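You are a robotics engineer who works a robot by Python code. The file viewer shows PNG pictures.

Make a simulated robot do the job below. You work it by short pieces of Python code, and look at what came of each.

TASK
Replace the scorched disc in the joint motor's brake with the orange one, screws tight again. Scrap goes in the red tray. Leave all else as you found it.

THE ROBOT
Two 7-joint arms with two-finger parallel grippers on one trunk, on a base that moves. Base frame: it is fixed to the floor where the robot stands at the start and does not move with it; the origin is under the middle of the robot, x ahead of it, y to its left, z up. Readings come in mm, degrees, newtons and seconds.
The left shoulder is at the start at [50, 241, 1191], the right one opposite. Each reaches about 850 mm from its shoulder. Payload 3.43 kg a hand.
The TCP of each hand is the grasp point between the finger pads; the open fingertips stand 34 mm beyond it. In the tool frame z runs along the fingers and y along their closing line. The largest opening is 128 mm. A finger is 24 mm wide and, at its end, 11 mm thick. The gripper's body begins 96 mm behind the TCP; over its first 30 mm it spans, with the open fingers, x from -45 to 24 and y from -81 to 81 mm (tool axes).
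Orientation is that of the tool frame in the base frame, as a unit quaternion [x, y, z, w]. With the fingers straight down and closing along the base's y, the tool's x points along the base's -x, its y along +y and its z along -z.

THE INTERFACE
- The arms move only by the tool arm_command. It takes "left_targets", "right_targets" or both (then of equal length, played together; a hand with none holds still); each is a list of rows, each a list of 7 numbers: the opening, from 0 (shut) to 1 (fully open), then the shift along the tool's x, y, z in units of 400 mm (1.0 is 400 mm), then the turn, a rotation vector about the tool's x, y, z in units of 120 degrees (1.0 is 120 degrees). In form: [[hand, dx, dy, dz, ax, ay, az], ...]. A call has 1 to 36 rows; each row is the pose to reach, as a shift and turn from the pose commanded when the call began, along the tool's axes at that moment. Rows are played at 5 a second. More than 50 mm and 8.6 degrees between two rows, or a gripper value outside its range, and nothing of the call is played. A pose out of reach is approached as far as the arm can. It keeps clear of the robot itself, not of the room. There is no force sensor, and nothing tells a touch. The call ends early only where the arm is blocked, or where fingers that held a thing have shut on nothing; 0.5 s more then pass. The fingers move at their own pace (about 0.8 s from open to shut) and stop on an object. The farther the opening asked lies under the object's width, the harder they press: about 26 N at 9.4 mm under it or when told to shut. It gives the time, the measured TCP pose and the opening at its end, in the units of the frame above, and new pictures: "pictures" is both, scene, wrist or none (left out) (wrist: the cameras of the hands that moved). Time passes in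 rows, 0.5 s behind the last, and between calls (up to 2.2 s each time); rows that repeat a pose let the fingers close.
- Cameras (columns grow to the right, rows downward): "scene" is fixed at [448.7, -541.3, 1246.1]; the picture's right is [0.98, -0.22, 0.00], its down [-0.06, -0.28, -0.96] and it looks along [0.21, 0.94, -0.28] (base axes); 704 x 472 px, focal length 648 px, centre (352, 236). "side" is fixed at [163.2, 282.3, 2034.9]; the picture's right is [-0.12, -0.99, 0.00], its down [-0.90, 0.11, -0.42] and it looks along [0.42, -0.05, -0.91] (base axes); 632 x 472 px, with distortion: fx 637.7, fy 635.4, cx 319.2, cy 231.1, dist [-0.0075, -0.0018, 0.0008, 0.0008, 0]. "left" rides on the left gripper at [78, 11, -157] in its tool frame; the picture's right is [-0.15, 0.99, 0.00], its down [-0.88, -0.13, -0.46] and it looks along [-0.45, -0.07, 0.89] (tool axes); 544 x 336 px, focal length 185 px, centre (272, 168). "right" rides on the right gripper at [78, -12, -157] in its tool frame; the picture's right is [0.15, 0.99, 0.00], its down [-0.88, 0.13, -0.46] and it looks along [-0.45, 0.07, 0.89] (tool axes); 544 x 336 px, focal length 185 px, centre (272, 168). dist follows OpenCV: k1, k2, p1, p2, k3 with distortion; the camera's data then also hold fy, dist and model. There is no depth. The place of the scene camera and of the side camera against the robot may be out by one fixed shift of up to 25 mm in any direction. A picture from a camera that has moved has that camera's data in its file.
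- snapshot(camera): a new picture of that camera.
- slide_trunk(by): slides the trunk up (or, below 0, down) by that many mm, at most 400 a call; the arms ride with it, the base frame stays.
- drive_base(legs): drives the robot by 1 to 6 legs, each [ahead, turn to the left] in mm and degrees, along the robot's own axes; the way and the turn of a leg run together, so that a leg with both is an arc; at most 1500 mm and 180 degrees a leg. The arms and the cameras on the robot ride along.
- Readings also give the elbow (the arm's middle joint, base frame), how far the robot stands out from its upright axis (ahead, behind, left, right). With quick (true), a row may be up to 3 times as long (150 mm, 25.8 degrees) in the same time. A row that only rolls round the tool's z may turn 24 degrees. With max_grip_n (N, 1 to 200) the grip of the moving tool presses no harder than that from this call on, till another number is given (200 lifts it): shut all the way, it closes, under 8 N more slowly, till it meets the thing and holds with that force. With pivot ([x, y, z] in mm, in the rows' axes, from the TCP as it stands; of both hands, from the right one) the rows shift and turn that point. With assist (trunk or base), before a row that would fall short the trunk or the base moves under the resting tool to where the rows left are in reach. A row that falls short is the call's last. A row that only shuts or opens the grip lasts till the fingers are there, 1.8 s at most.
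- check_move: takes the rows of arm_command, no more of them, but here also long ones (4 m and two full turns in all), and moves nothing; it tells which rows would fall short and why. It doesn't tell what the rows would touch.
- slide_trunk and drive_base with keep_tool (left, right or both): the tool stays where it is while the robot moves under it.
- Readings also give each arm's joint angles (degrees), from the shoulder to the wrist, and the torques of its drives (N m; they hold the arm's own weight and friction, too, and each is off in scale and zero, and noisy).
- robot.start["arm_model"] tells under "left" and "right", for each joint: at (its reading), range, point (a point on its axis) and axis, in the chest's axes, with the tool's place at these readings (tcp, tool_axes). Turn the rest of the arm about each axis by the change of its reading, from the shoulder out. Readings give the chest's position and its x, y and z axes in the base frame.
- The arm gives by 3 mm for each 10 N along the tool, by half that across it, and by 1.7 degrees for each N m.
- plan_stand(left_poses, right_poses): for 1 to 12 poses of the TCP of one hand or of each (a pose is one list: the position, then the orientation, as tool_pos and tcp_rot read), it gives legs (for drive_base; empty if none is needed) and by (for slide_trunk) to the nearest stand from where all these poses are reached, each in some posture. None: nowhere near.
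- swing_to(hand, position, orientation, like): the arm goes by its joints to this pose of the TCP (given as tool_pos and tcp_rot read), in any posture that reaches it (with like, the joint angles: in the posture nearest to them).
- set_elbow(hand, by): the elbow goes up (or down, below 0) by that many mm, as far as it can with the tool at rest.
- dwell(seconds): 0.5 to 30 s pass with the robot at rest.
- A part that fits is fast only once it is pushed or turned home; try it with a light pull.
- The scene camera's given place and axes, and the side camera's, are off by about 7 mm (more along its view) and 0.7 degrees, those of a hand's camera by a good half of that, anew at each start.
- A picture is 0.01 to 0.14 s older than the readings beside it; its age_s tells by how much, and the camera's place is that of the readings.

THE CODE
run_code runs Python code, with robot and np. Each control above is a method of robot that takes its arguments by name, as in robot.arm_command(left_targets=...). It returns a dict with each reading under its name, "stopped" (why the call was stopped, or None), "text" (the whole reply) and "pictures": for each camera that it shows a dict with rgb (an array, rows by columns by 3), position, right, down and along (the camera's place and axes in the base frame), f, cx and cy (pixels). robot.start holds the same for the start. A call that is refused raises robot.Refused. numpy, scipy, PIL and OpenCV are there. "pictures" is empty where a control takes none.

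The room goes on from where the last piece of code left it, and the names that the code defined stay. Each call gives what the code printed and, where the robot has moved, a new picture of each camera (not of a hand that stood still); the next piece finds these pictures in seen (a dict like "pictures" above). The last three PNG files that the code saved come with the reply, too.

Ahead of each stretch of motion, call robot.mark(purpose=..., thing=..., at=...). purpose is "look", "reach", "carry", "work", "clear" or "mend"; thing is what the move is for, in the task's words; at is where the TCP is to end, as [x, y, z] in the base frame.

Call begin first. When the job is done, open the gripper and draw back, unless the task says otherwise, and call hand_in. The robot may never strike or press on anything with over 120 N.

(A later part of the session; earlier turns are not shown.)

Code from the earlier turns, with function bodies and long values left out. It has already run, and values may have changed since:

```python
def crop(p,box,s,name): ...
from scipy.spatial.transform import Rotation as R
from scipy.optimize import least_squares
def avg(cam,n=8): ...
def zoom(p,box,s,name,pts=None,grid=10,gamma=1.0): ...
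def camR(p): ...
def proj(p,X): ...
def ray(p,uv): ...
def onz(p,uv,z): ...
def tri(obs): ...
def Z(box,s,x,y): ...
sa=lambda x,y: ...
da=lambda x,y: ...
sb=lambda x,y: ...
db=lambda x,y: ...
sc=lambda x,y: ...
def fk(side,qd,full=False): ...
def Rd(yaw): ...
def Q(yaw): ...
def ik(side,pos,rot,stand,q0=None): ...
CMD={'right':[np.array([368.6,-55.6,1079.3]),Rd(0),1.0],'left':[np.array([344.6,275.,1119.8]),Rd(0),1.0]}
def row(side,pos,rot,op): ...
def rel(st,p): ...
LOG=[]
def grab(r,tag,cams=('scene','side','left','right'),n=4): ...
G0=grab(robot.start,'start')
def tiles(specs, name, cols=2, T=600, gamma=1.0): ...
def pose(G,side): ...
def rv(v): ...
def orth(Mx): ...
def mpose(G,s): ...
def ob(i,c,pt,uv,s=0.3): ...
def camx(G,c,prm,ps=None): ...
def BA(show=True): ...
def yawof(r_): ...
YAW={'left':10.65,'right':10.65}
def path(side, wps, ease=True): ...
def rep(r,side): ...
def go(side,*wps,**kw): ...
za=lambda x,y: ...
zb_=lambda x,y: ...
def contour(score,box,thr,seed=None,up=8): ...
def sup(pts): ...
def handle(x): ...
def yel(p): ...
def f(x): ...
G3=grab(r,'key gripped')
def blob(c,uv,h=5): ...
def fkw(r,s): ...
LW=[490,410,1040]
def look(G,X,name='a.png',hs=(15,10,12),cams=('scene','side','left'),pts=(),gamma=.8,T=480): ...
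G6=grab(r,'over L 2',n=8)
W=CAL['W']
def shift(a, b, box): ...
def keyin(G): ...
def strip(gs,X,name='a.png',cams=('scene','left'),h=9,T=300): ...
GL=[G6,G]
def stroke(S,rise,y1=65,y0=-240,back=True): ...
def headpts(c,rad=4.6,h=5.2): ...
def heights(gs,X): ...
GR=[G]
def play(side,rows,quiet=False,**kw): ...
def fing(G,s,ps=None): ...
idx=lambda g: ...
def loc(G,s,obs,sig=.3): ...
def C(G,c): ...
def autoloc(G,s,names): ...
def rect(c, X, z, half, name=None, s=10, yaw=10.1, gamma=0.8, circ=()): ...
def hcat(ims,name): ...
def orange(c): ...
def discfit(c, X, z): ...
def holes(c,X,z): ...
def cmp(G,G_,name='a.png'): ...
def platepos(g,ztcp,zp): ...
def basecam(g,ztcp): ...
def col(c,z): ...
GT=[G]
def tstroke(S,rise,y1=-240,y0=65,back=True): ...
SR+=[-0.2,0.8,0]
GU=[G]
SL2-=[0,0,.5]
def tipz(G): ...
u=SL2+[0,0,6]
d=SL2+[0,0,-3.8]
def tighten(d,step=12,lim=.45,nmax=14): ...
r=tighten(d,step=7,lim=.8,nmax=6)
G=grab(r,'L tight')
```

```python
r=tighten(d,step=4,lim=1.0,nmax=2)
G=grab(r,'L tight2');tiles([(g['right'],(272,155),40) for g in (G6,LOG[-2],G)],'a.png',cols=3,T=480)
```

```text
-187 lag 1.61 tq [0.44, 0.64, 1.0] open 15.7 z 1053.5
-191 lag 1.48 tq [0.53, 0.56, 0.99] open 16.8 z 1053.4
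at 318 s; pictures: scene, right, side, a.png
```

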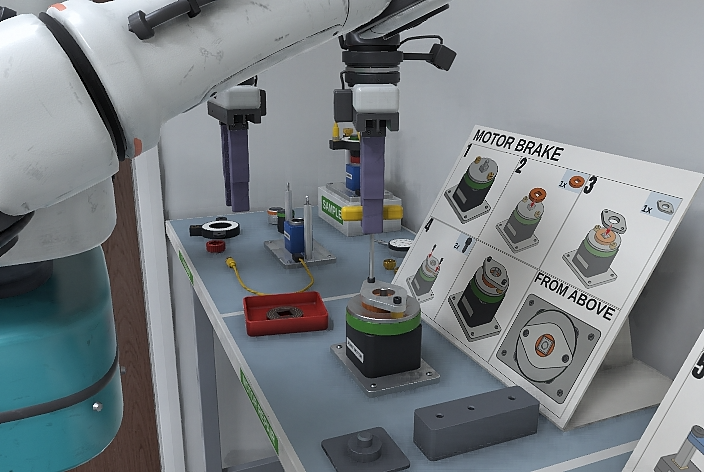

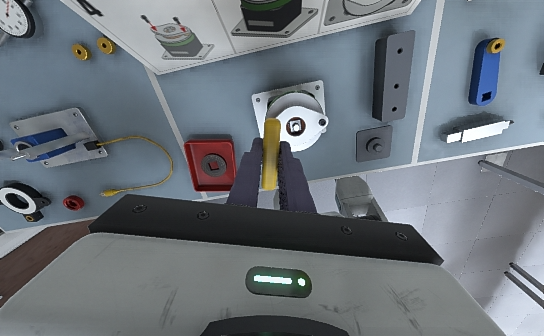

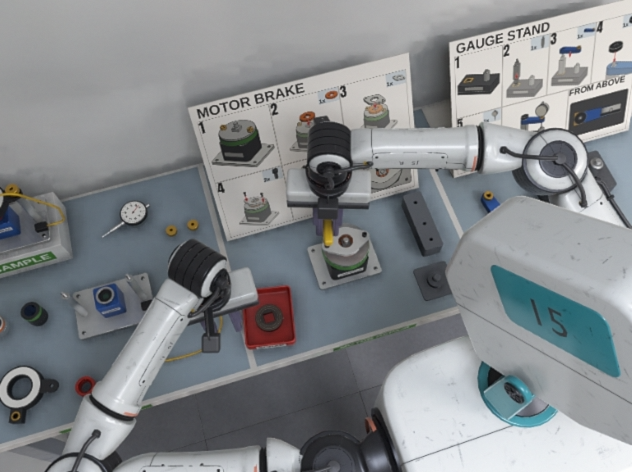

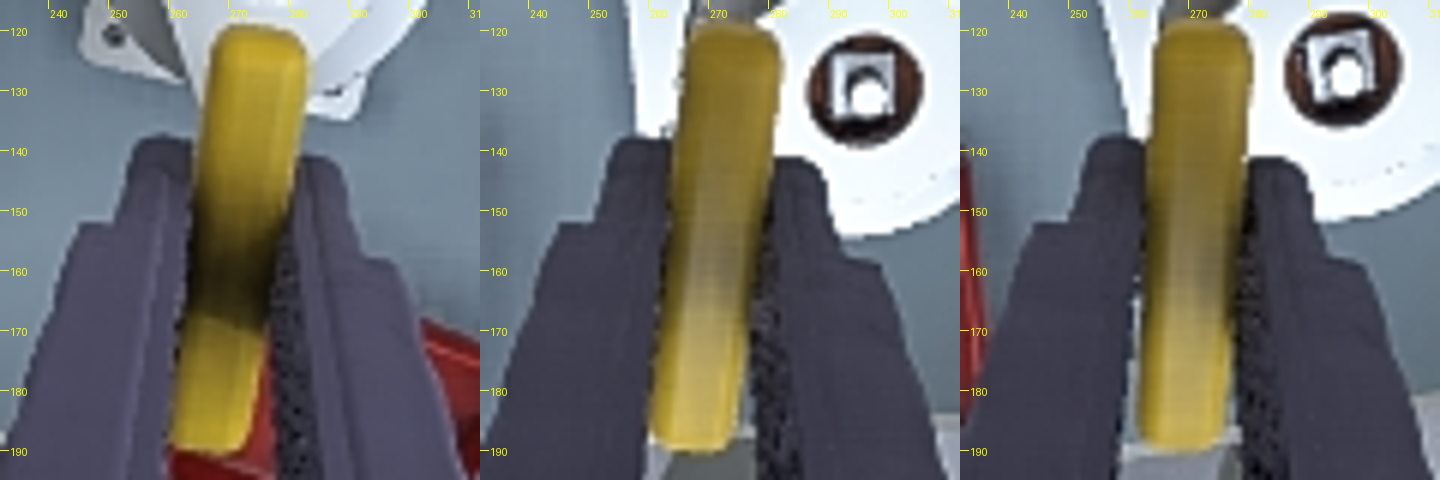

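```python
robot.mark(purpose='carry',thing='hex key to the right screw',at=(SR+[0,0,6.5]).tolist())
r=go('right',(d,-183,None,5,4),(SL2+[0,0,7],None,None,2.8),(SL2+[.7,-4,12],-175,None,7),(SR+[0,0,12],-63,None,17),(SR+[0,0,6.5],-55,None,3))
G=grab(r,'key over R3');print(keyin(G),tipz(G))
tA=look(G,W['scrR']+[0,0,8],pts=[W['scrR']+[0,0,z] for z in(0,5,10,20)],hs=(12,12,12))
strip([GL[0],G0,G],W['scrL'],name='b.png',cams=('scene','side'));print(heights([GL[0],G],W['scrL'])[0])
c=C(G,'scene');p,r_=mpose(G,'right');tiles([(c,(398,255),55,[proj(c,p+r_@[0,0,z]) for z in(34,60,80,101.1)]),(G['right'],(272,155),40)],'c.png',T=660)
```

```text
right cmd [ 657.25  146.2  1062.5 ] -55.0 err [-0.25 -0.8   1.2 ] dyaw -0.18 tilt [ 0.05 -0.15] open 15.2 
  q [104.6, 3.6, -89.3, 77.4, -76.1, 94.8, -39.6] tq [13.29, 0.28, 6.2, -2.13, 0.01, -0.17, 0.1] chest z 1191.7
(np.float64(119.125), np.float64(189.75)) 6.3
[ 0.   -0.02]
at 323 s; pictures: scene, right, side, a.png, b.png, c.png
```

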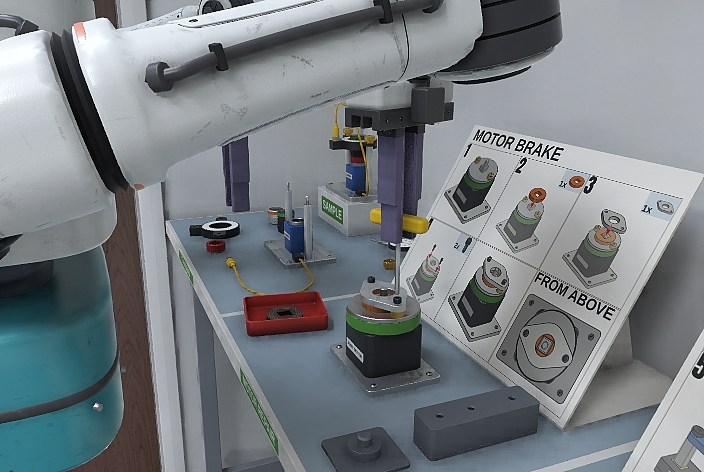

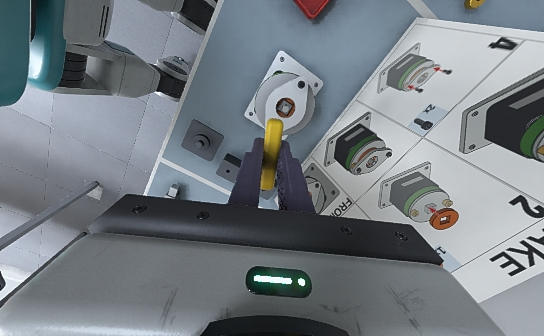

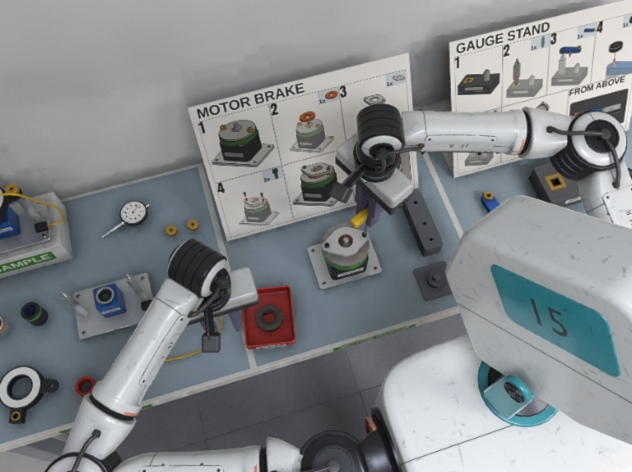

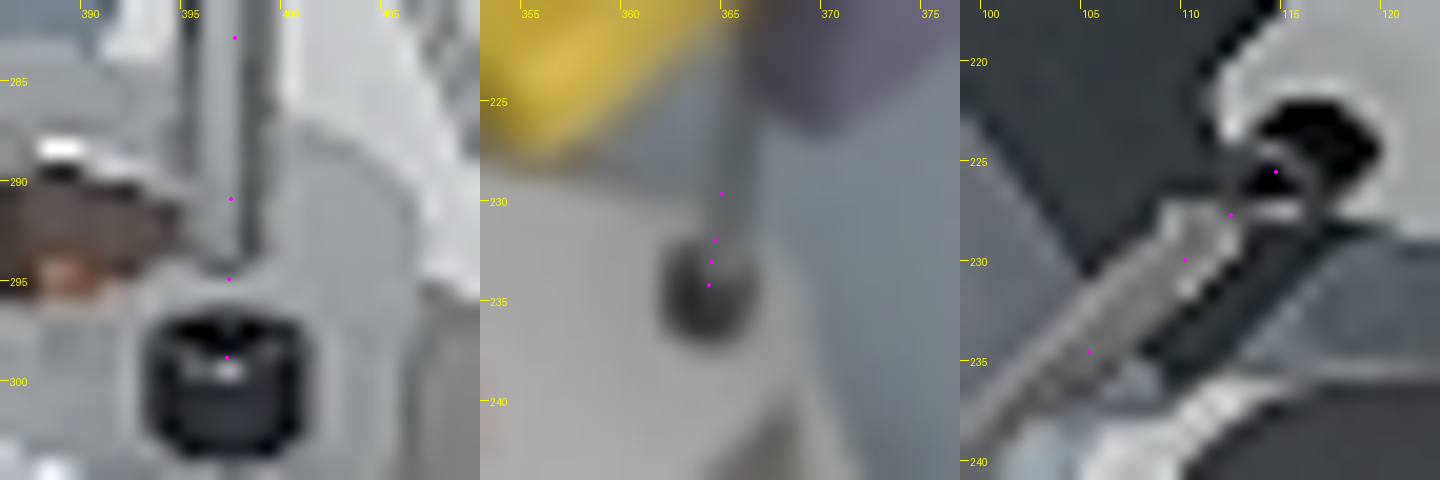

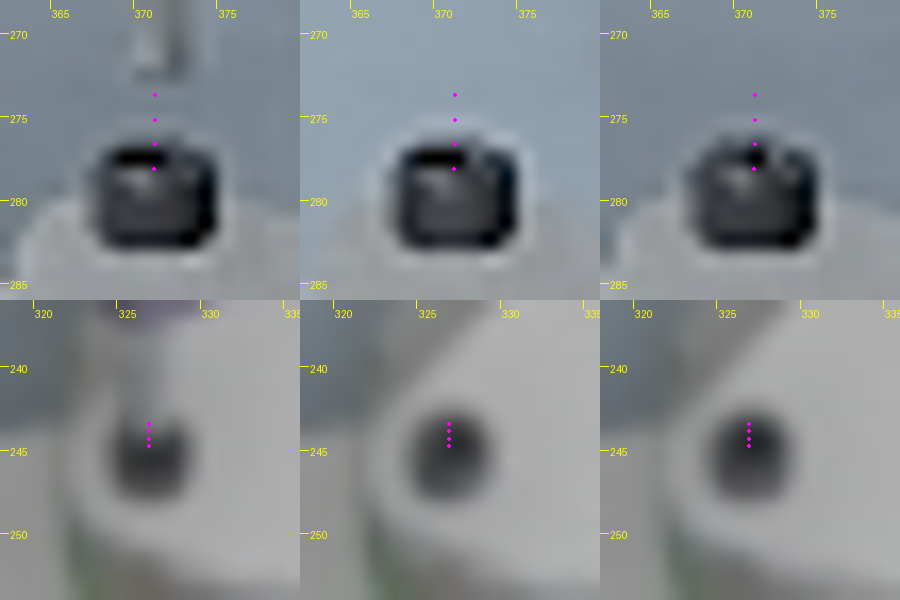

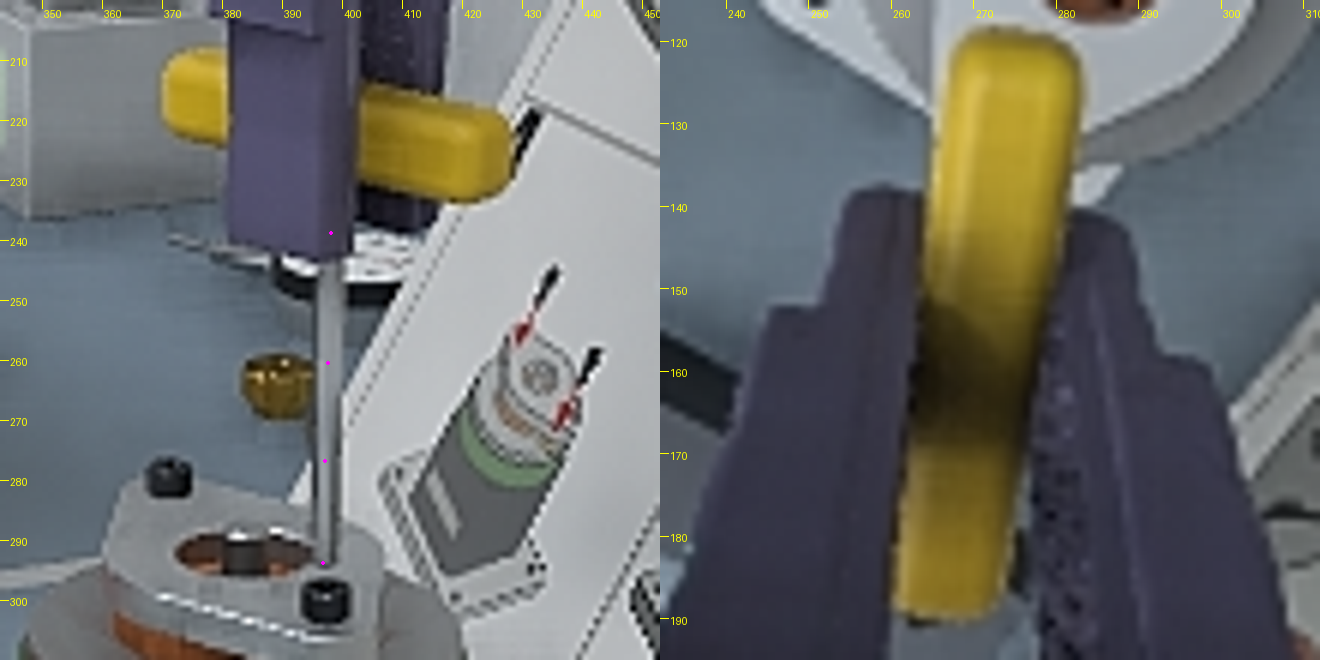

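```python
SR2=SR+[0.3,0.5,0]
robot.mark(purpose='work',thing='tighten the right screw',at=(SR2+[0,0,-3.8]).tolist())
r=tstroke(SR2,0.7,y1=-180,back=False);print(tipz(grab(r,'e',cams=('right',),n=1)))
u=SR2+[0,0,6];d=SR2+[0,0,-3.8]
r=go('right',(u,-177,None,3.3),(u,65,None,5,23.5),(SR2+[0,0,2.6],None,None,1.8),(d,60,None,2.2),(d,45,None,5,15),(d,-80,None,5,21))
G=grab(r,'R bite');print(tipz(G))
tA=look(G,W['scrR']+[0,0,8],pts=[W['scrR']+[0,0,z] for z in(0,5,10,20)],hs=(12,12,12))
```

```text
right cmd [ 657.55  146.7  1052.7 ] -180.0 err [-1.75 -0.3   1.8 ] dyaw -0.23 tilt [ 0.34 -0.12] open 15.2 
  q [112.0, 2.9, -100.6, 78.1, -66.8, 86.0, 83.3] tq [11.67, 0.08, 4.49, -1.97, 0.24, -0.37, 0.14] chest z 1189.6
-2.6
right cmd [ 657.55  146.7  1052.2 ] -80.0 err [-1.45 -0.7   1.9 ] dyaw -0.18 tilt [ 0.25 -0.06] open 15.2 
  q [104.6, 3.7, -90.7, 78.3, -76.1, 93.2, -14.2] tq [11.66, 0.29, 4.69, -1.12, 0.35, -0.24, 0.11] chest z 1189.3
-2.4
at 332 s; pictures: scene, right, side, a.png
```

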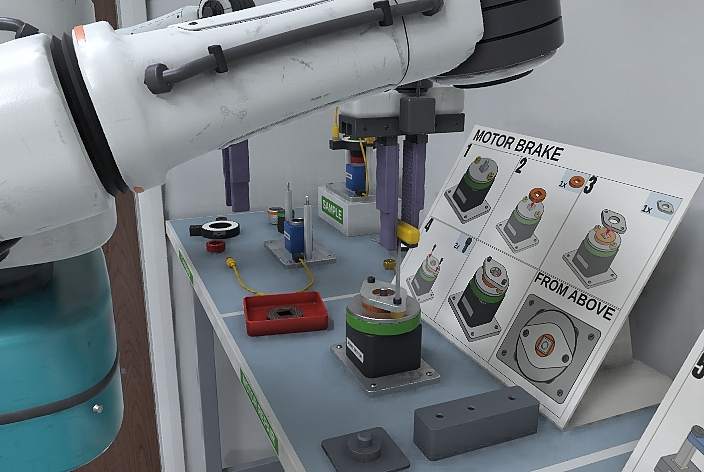

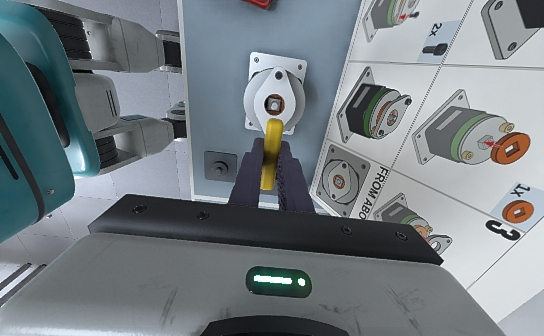

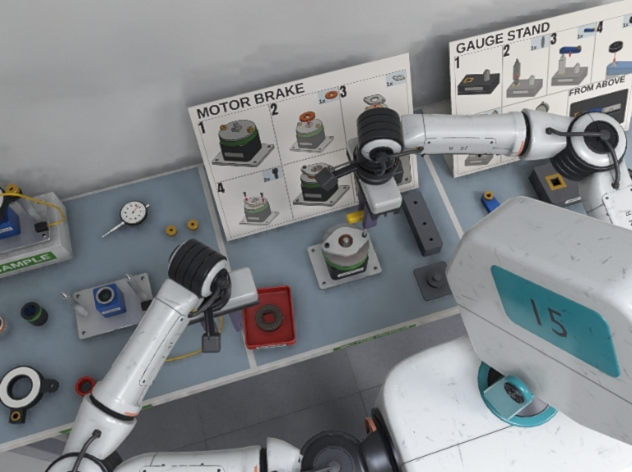

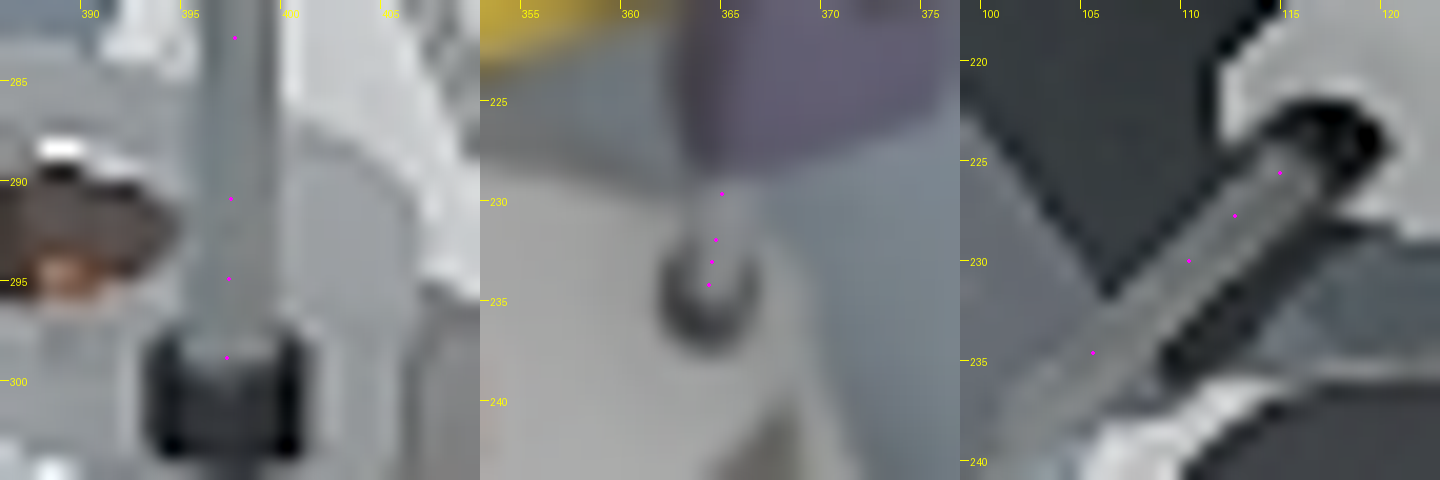

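```python
r=tighten(d,step=20,lim=.36,nmax=6)
if r['right_opening']<16: r=tighten(d,step=7,lim=.95,nmax=7)
G=grab(r,'R tight');tiles([(g['right'],(272,155),40) for g in (G6,G)],'a.png',cols=2,T=480)
```

```text
-100 lag -0.14 tq [0.56, -0.18, 0.15] open 15.2 z 1053.8
-120 lag -0.25 tq [0.09, -0.44, 0.16] open 15.2 z 1054.2
-140 lag 0.24 tq [0.04, -0.22, 0.25] open 15.2 z 1054.2
-160 lag 0.62 tq [0.06, 0.03, 0.5] open 15.2 z 1053.5
-167 lag 0.67 tq [-0.14, -0.16, 0.53] open 15.3 z 1053.5
-174 lag 0.88 tq [0.16, -0.08, 0.61] open 15.3 z 1053.5
-181 lag 1.00 tq [0.24, 0.03, 0.74] open 15.3 z 1053.5
-188 lag 1.23 tq [0.33, -0.14, 0.77] open 15.2 z 1053.5
-195 lag 1.22 tq [0.01, -0.3, 0.85] open 15.3 z 1053.5
-202 lag 1.72 tq [0.04, 0.09, 0.94] open 15.2 z 1053.5
-209 lag 1.46 tq [0.01, -0.1, 1.02] open 15.9 z 1053.1
at 337 s; pictures: scene, right, side, a.png
```

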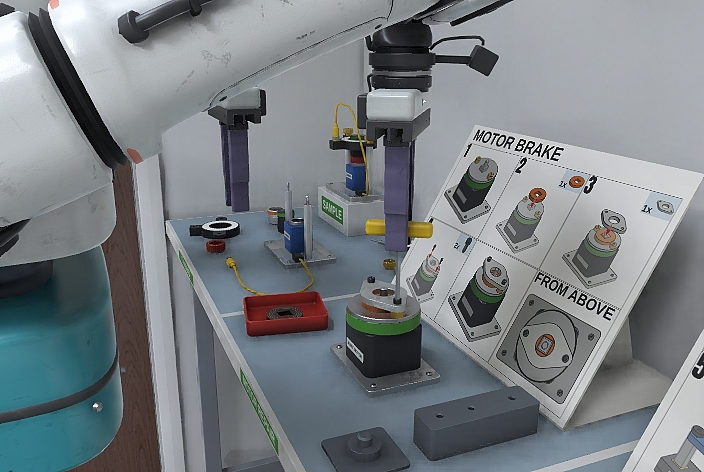

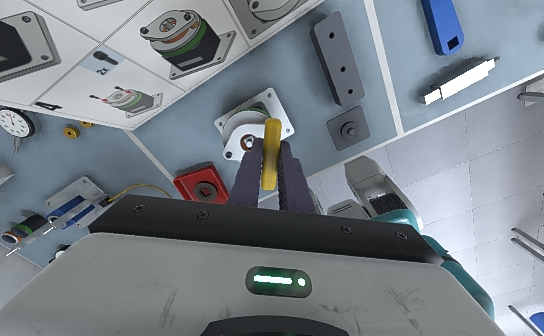

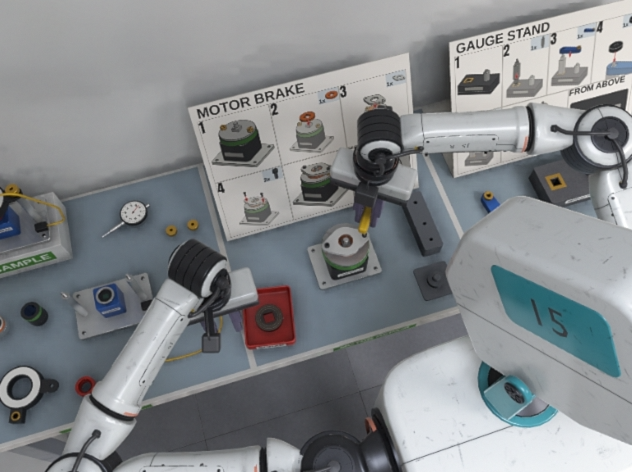

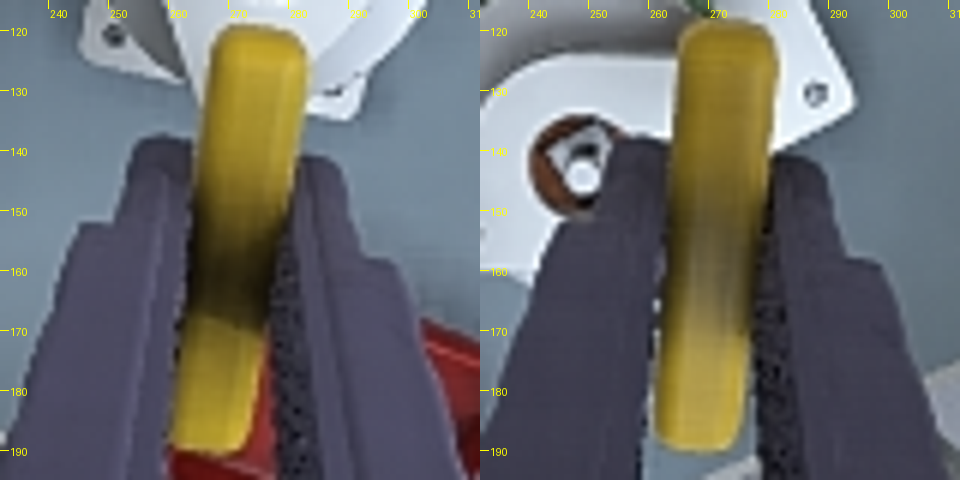

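```python
from scipy.ndimage import gaussian_filter,shift as nshift
def fine(a,b,box):
    A=gaussian_filter(a['rgb'].astype(float).mean(2)[250:330,350:420],.8);B=gaussian_filter(b['rgb'].astype(float).mean(2)[250:330,350:420],.8)
    sl=(slice(box[1]-250,box[3]-250),slice(box[0]-350,box[2]-350))
    f=lambda x:(nshift(A,x[1::-1],order=3)[sl]*x[2]+x[3]-B[sl]).ravel()
    s=least_squares(f,[.01,.01,1,0],diff_step=1e-2);return s.x[:2],np.std(s.fun).round(1)
print(len(GT),len(GR))
for i in range(1,6):
    v=int(round(299-.67*i));print(i,fine(GR[i]['scene'],GT[6-i]['scene'],(392,v-2,403,v+7)),'step',fine(GR[i]['scene'],GR[i+1]['scene'],(392,v-2,403,v+5)))
print('L final vs orig',fine(G0['scene'],G['scene'],(366,274,377,285)))
strip(GR[1:6],W['scrR'],name='a.png',cams=('scene',),T=280);strip(GT[:0:-1],W['scrR'],name='b.png',cams=('scene',),T=280)
```

```text
6 8
1 (array([ 0.01, -0.02]), np.float64(2.2)) step (array([ 0.01, -0.51]), np.float64(4.2))
2 (array([ 0.02, -0.13]), np.float64(3.4)) step (array([ 0.  , -0.72]), np.float64(3.3))
3 (array([ 0.  , -0.07]), np.float64(2.8)) step (array([-0.04, -0.83]), np.float64(5.4))
4 (array([ 0.04, -0.04]), np.float64(3.6)) step (array([ 0.04, -0.64]), np.float64(5.1))
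5 (array([-0.02,  0.03]), np.float64(2.8)) step (array([ 0.05, -0.54]), np.float64(4.4))
L final vs orig (array([ 0.03, -0.14]), np.float64(9.4))
at 337 s; pictures: a.png, b.png
```

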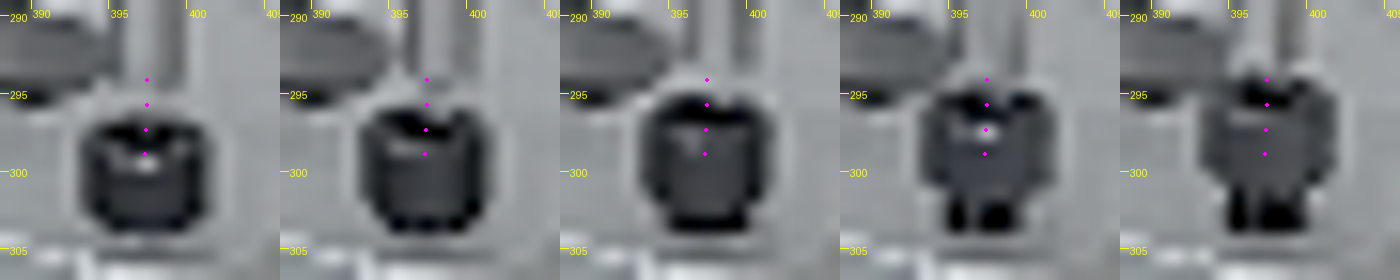

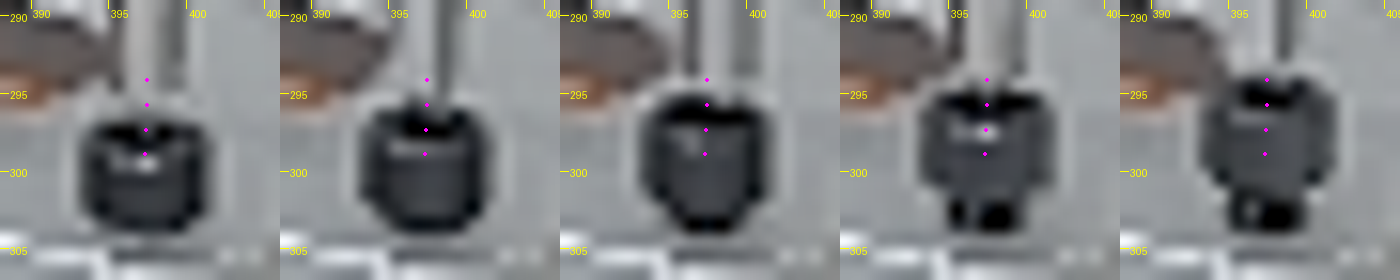

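```python
t=np.r_[W['hk'][:2]+[.4,.5],992.]
robot.mark(purpose='carry',thing='hex key back to its holder',at=[t[0],t[1],955])
r=go('right',(d,-203,None,5,3),(SR2+[0,0,7],None,None,2.8),(SR2+[6,-8,16],-195,None,14),([715,66,1062],-136.5,None,30),(t+[0,0,18],-82,None,30),(t+[0,0,4],-79.3,None,14),(t,None,None,4))
G=grab(r,'key over hk');p,r_=mpose(G,'right');print(p-CMD['right'][0])
tA=look(G,W['hk']+[0,0,8],cams=('scene','side'),pts=[W['hk']+[0,0,z] for z in(0,5,10,20)],hs=(15,12),T=600,gamma=.6)
c=C(G,'right');p,r_=loc(G,'right',[(n,blob(c,proj(c,W[n]),5)) for n in('h1','h2','bFR','bBR')]);print(p+r_@[0,0,101]-W['hk'])
tiles([(G['scene'],(385,297),28),(G0['scene'],(385,297),28)],'b.png',T=700,gamma=.8)
```

```text
right cmd [748.64  22.48 992.  ] -79.3 err [-0.64 -2.18 -2.  ] dyaw -0.31 tilt [-0.09  0.07] open 15.0 
  q [98.5, 22.7, -96.1, 81.6, -81.7, 88.4, -31.3] tq [14.79, -0.17, 5.86, -1.08, 0.12, 0.0, 0.17] chest z 1190.8
[-1.04 -2.32 -1.78]
loc corr [-0.28  0.47  0.55  0.03  0.04  0.05] res 0.28 true-cmd [-1.32 -1.85 -1.24]
[-1.15 -1.25  4.19]
at 343 s; pictures: scene, right, side, a.png, b.png
```

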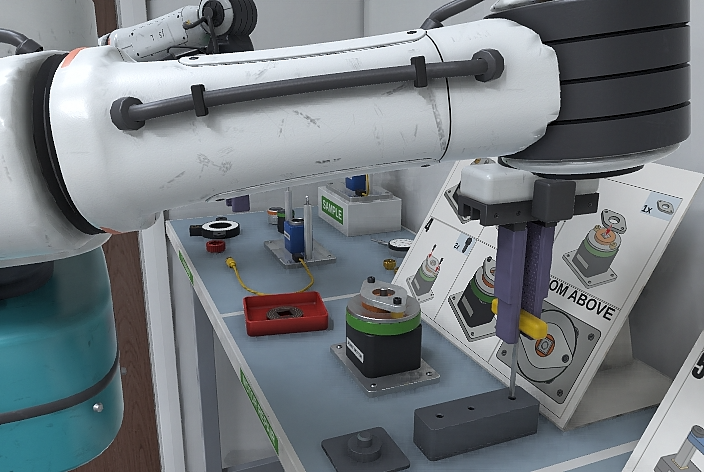

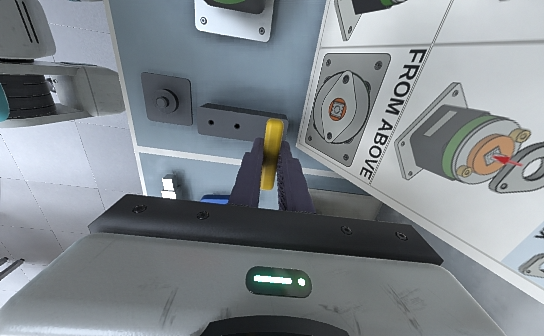

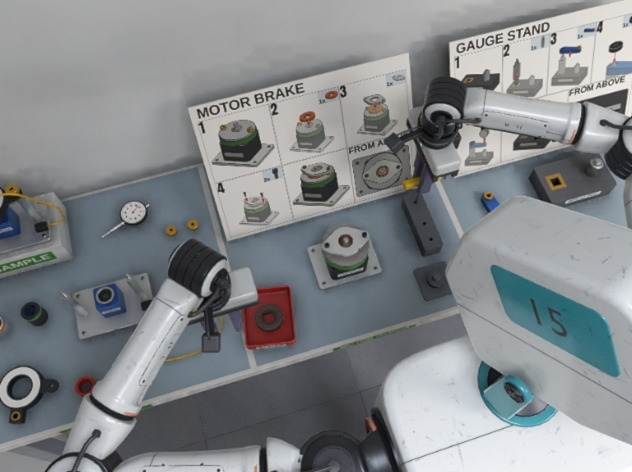

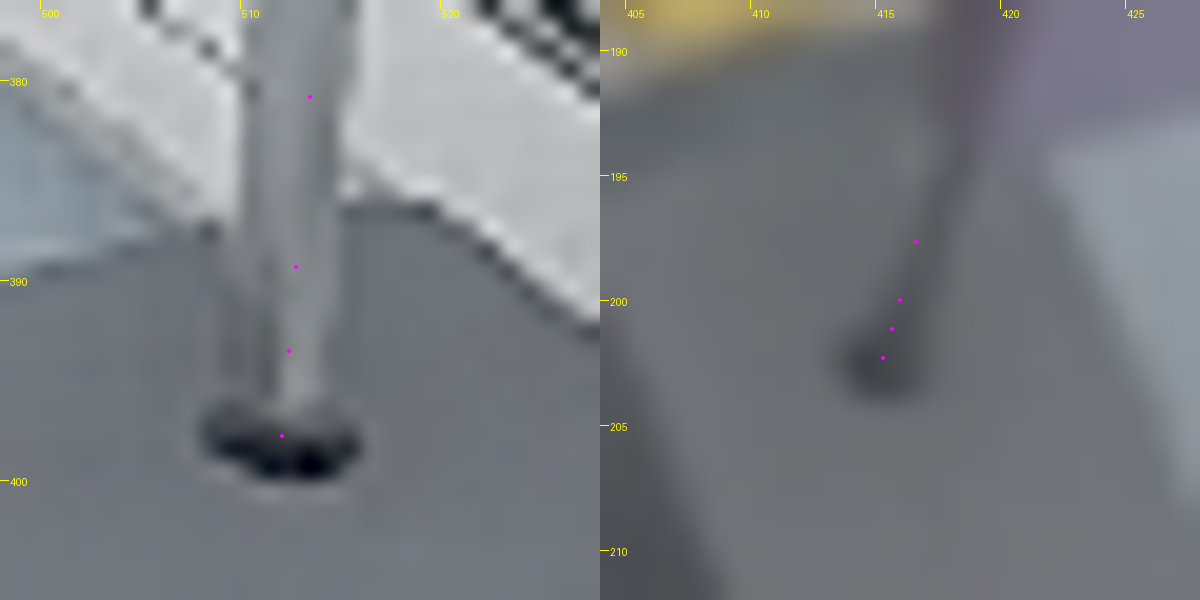

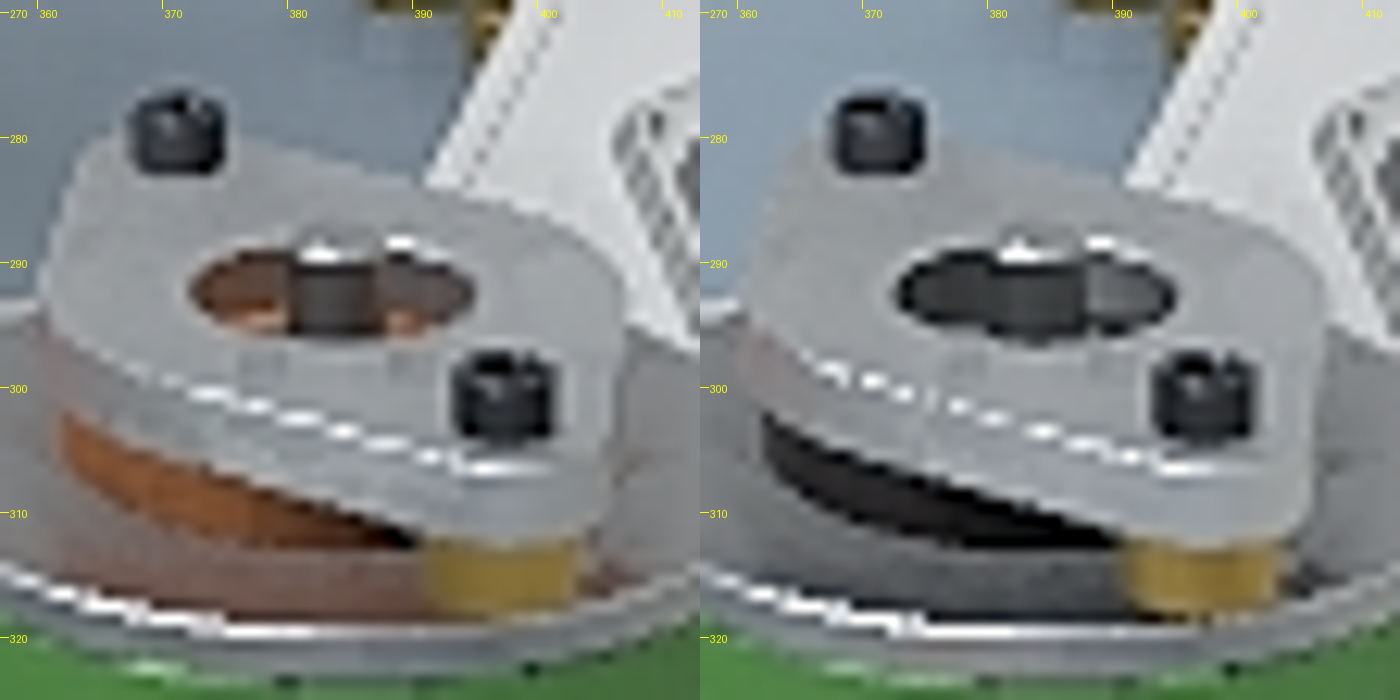

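```python
t2=t+[1.1,1.1,0]
r=go('right',(t2-[0,0,1],None,None,1.2),(t2-[0,0,11],None,None,2.5))
if r['right_tool_pos'][2]-CMD['right'][0][2]<2:
    r=go('right',(np.r_[t2[:2],960],None,None,5.5),(np.r_[t2[:2],956],None,None,2))
G=grab(r,'key in');print(mpose(G,'right')[0])
tiles([(G['scene'],(515,365),45),(G3['scene'],(515,365),45)],'b.png',T=630,gamma=.8)
```

```text
right cmd [749.74  23.58 981.  ] -79.3 err [ 0.26 -1.68 -2.2 ] dyaw -0.40 tilt [-0.38 -0.28] open 15.0 
  q [97.5, 22.1, -96.6, 80.6, -82.3, 87.9, -31.6] tq [14.24, -0.89, 6.14, -1.62, -0.21, -0.69, 0.08] chest z 1190.8
right cmd [749.74  23.58 956.  ] -79.3 err [-1.44 -0.28 -2.  ] dyaw -0.40 tilt [-0.29 -0.35] open 15.0 
  q [95.2, 22.1, -97.7, 81.2, -84.2, 85.5, -31.1] tq [14.42, -0.52, 6.75, -1.06, -0.04, -0.95, 0.17] chest z 1190.8
[748.51  22.52 954.18]
at 346 s; pictures: scene, right, side, b.png
```

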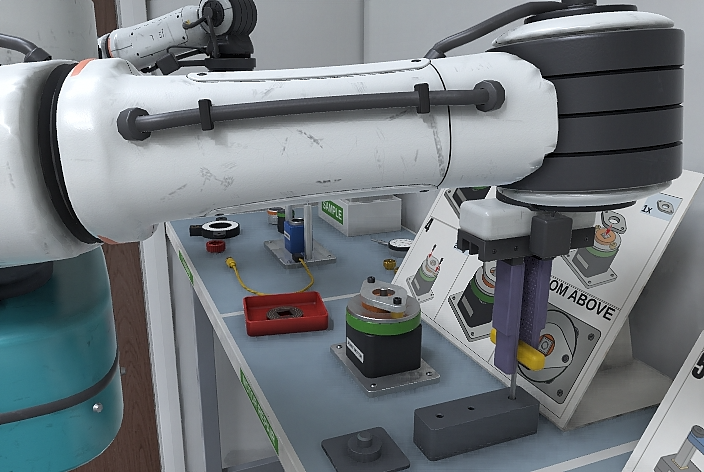

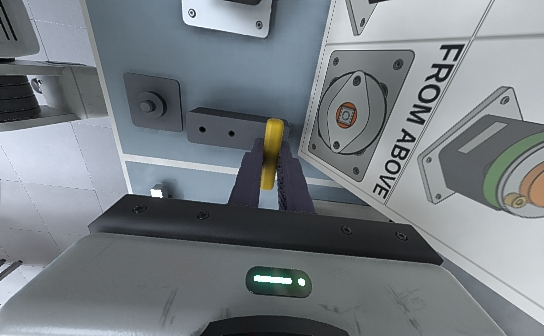

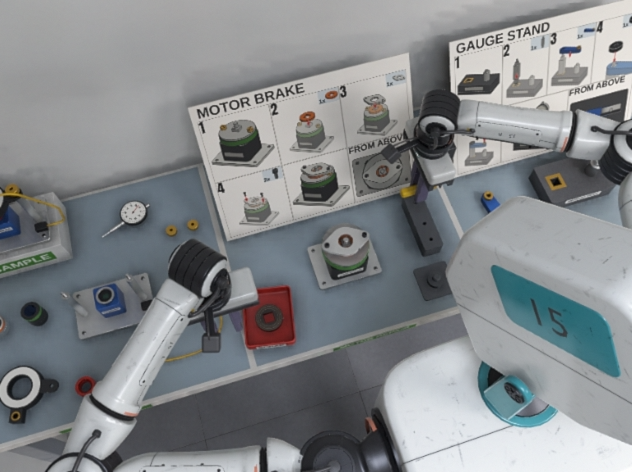

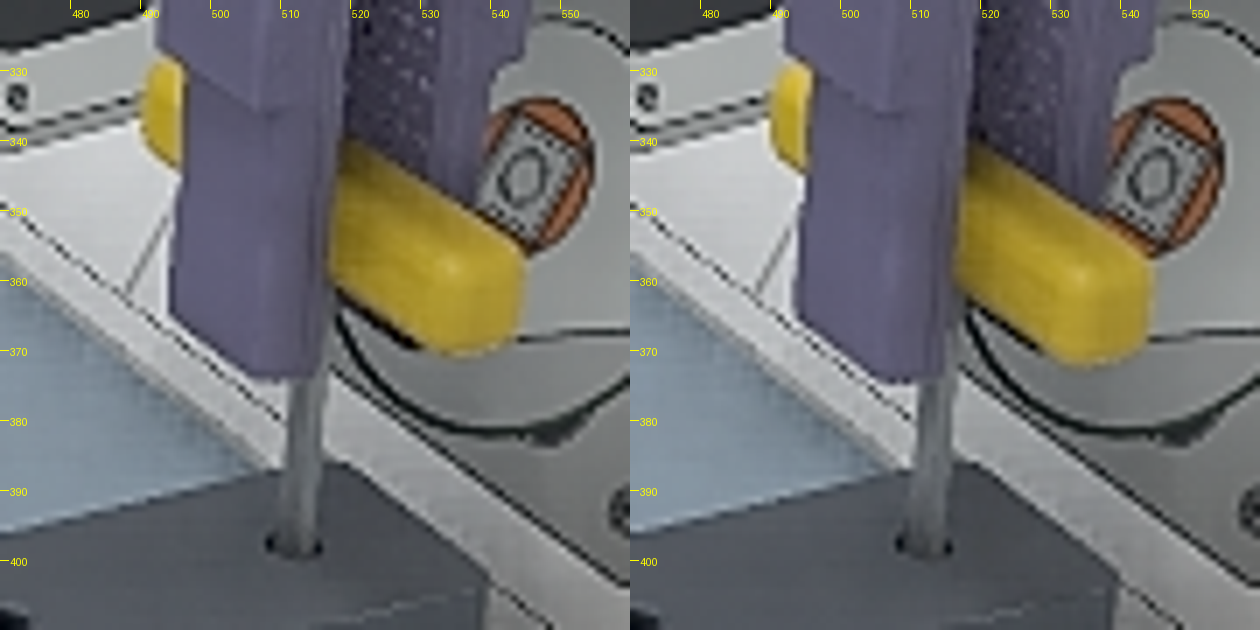

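```python
e=[600,-20,1085]
robot.mark(purpose='clear',thing='hex key',at=e)
k0=CMD['right'][0].copy()
r=go('right',(k0,None,40,3),(k0+[0,0,50],None,None,17),([725,15,1050],None,128,26),([615,-16,1083],None,None,40),(e,None,None,16))
robot.mark(purpose='clear',thing='joint motor',at=LW)
r=go('left',(LW,None,128,5))
G=grab(r,'end')
tiles([(G['scene'],(395,350),160),(G0['scene'],(395,350),160),(G['side'],(345,265),110),(G0['side'],(345,265),110)],'a.png',T=660)
```

```text
right cmd [ 600.  -20. 1085.] -79.3 err [-2.7 -3.7  0.1] dyaw -0.31 tilt [ 0.59 -0.19] open 127.8 
  q [110.9, 35.3, -87.9, 116.0, -68.9, 95.3, -7.7] tq [10.0, -1.08, 5.5, -2.85, 0.12, 0.0, 0.08] chest z 1190.9
left cmd [ 490.  410. 1040.] 10.7 err [-0.8  0.9  0.8] dyaw -0.21 tilt [ 0.01 -0.11] open 127.9 
  q [88.8, 78.1, -70.4, 126.3, -78.9, 104.9, -130.6] tq [7.95, 0.0, 5.51, -0.83, -0.02, 0.0, 0.0] chest z 1190.9
at 350 s; pictures: scene, right, left, side, a.png
```

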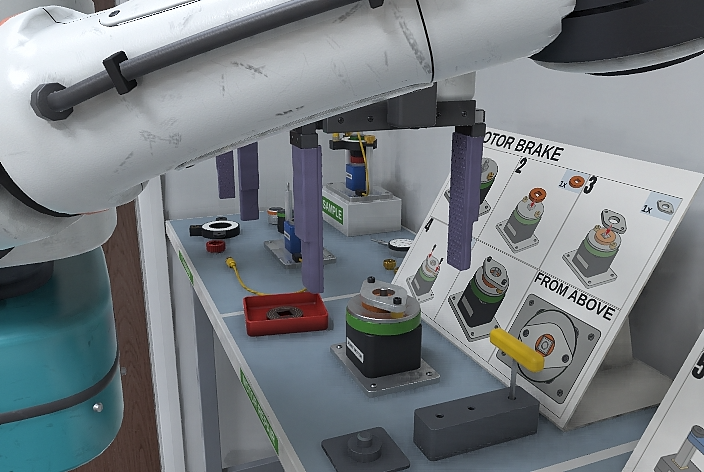

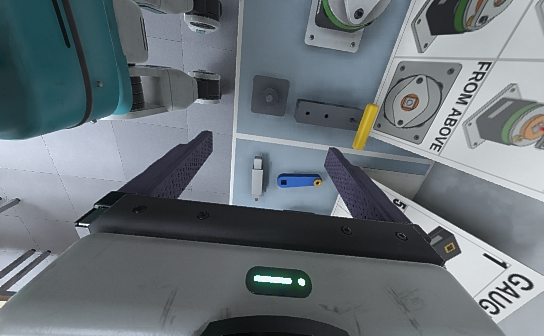

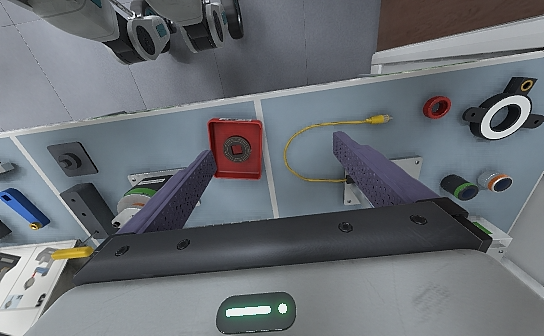

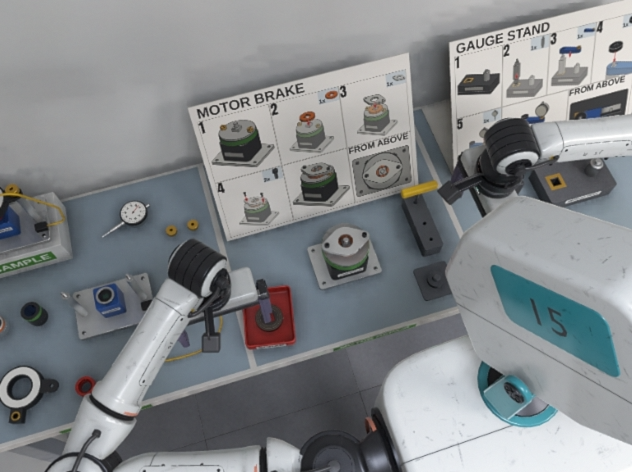

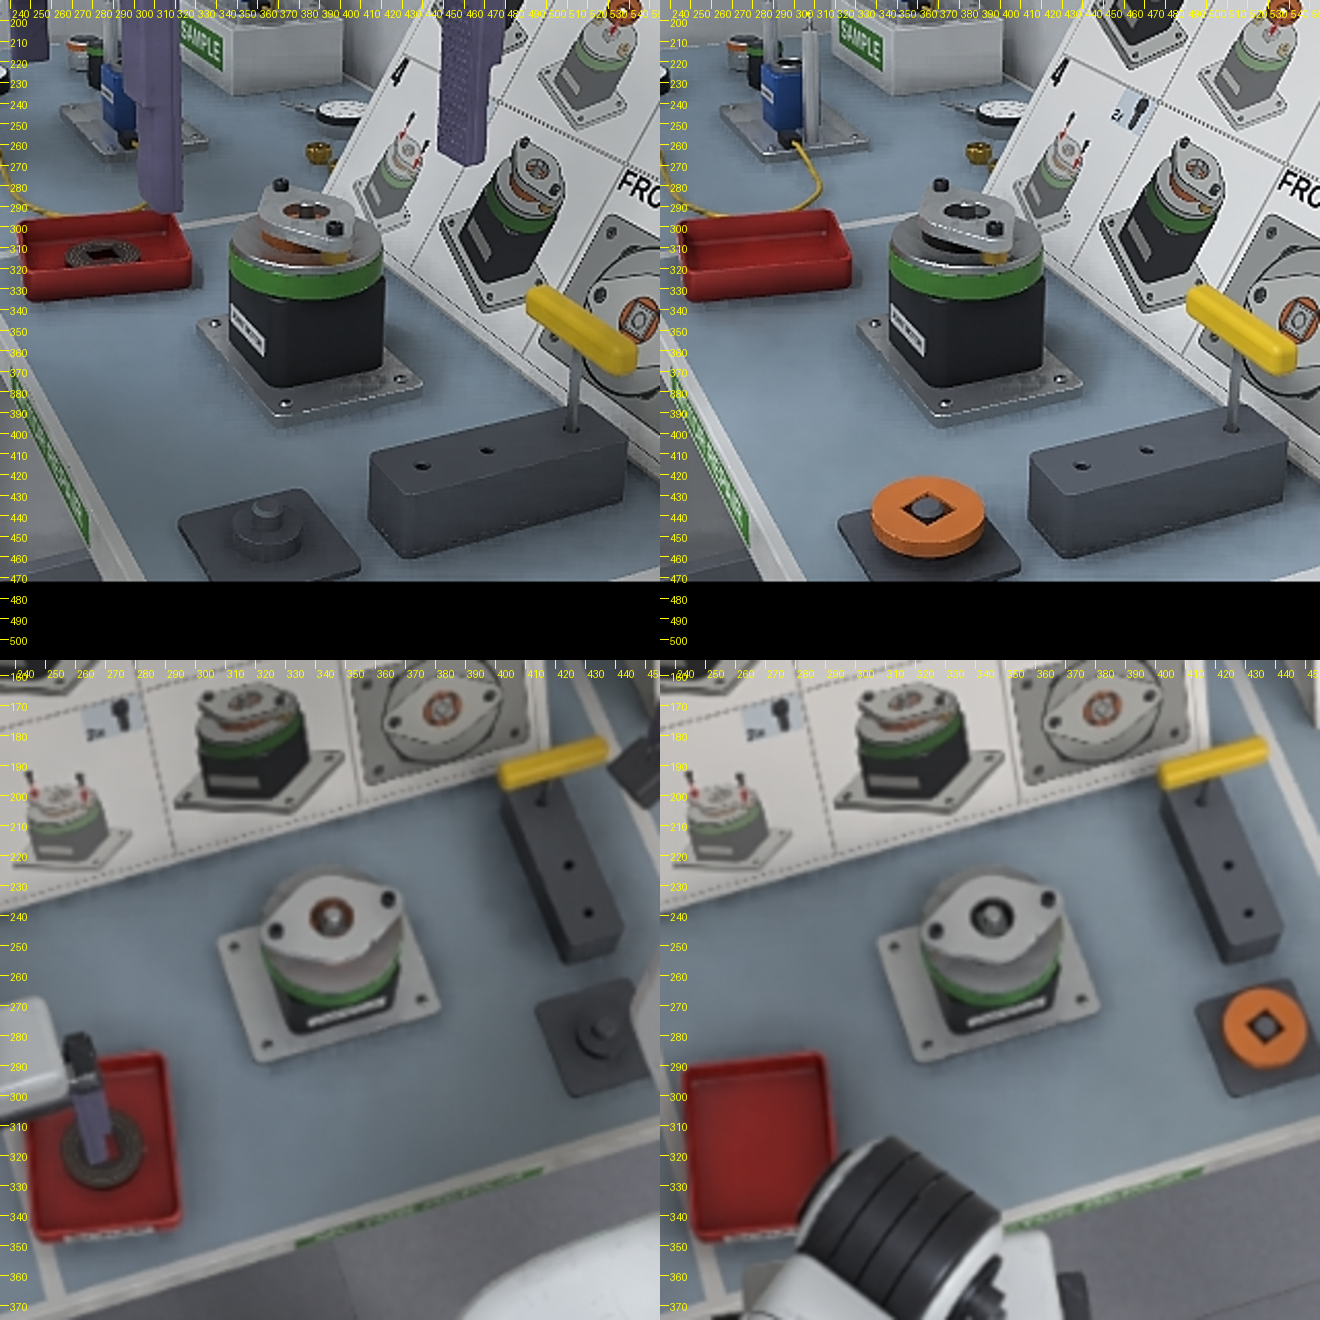

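Request:
hand_in()

```text
Handed in.
```

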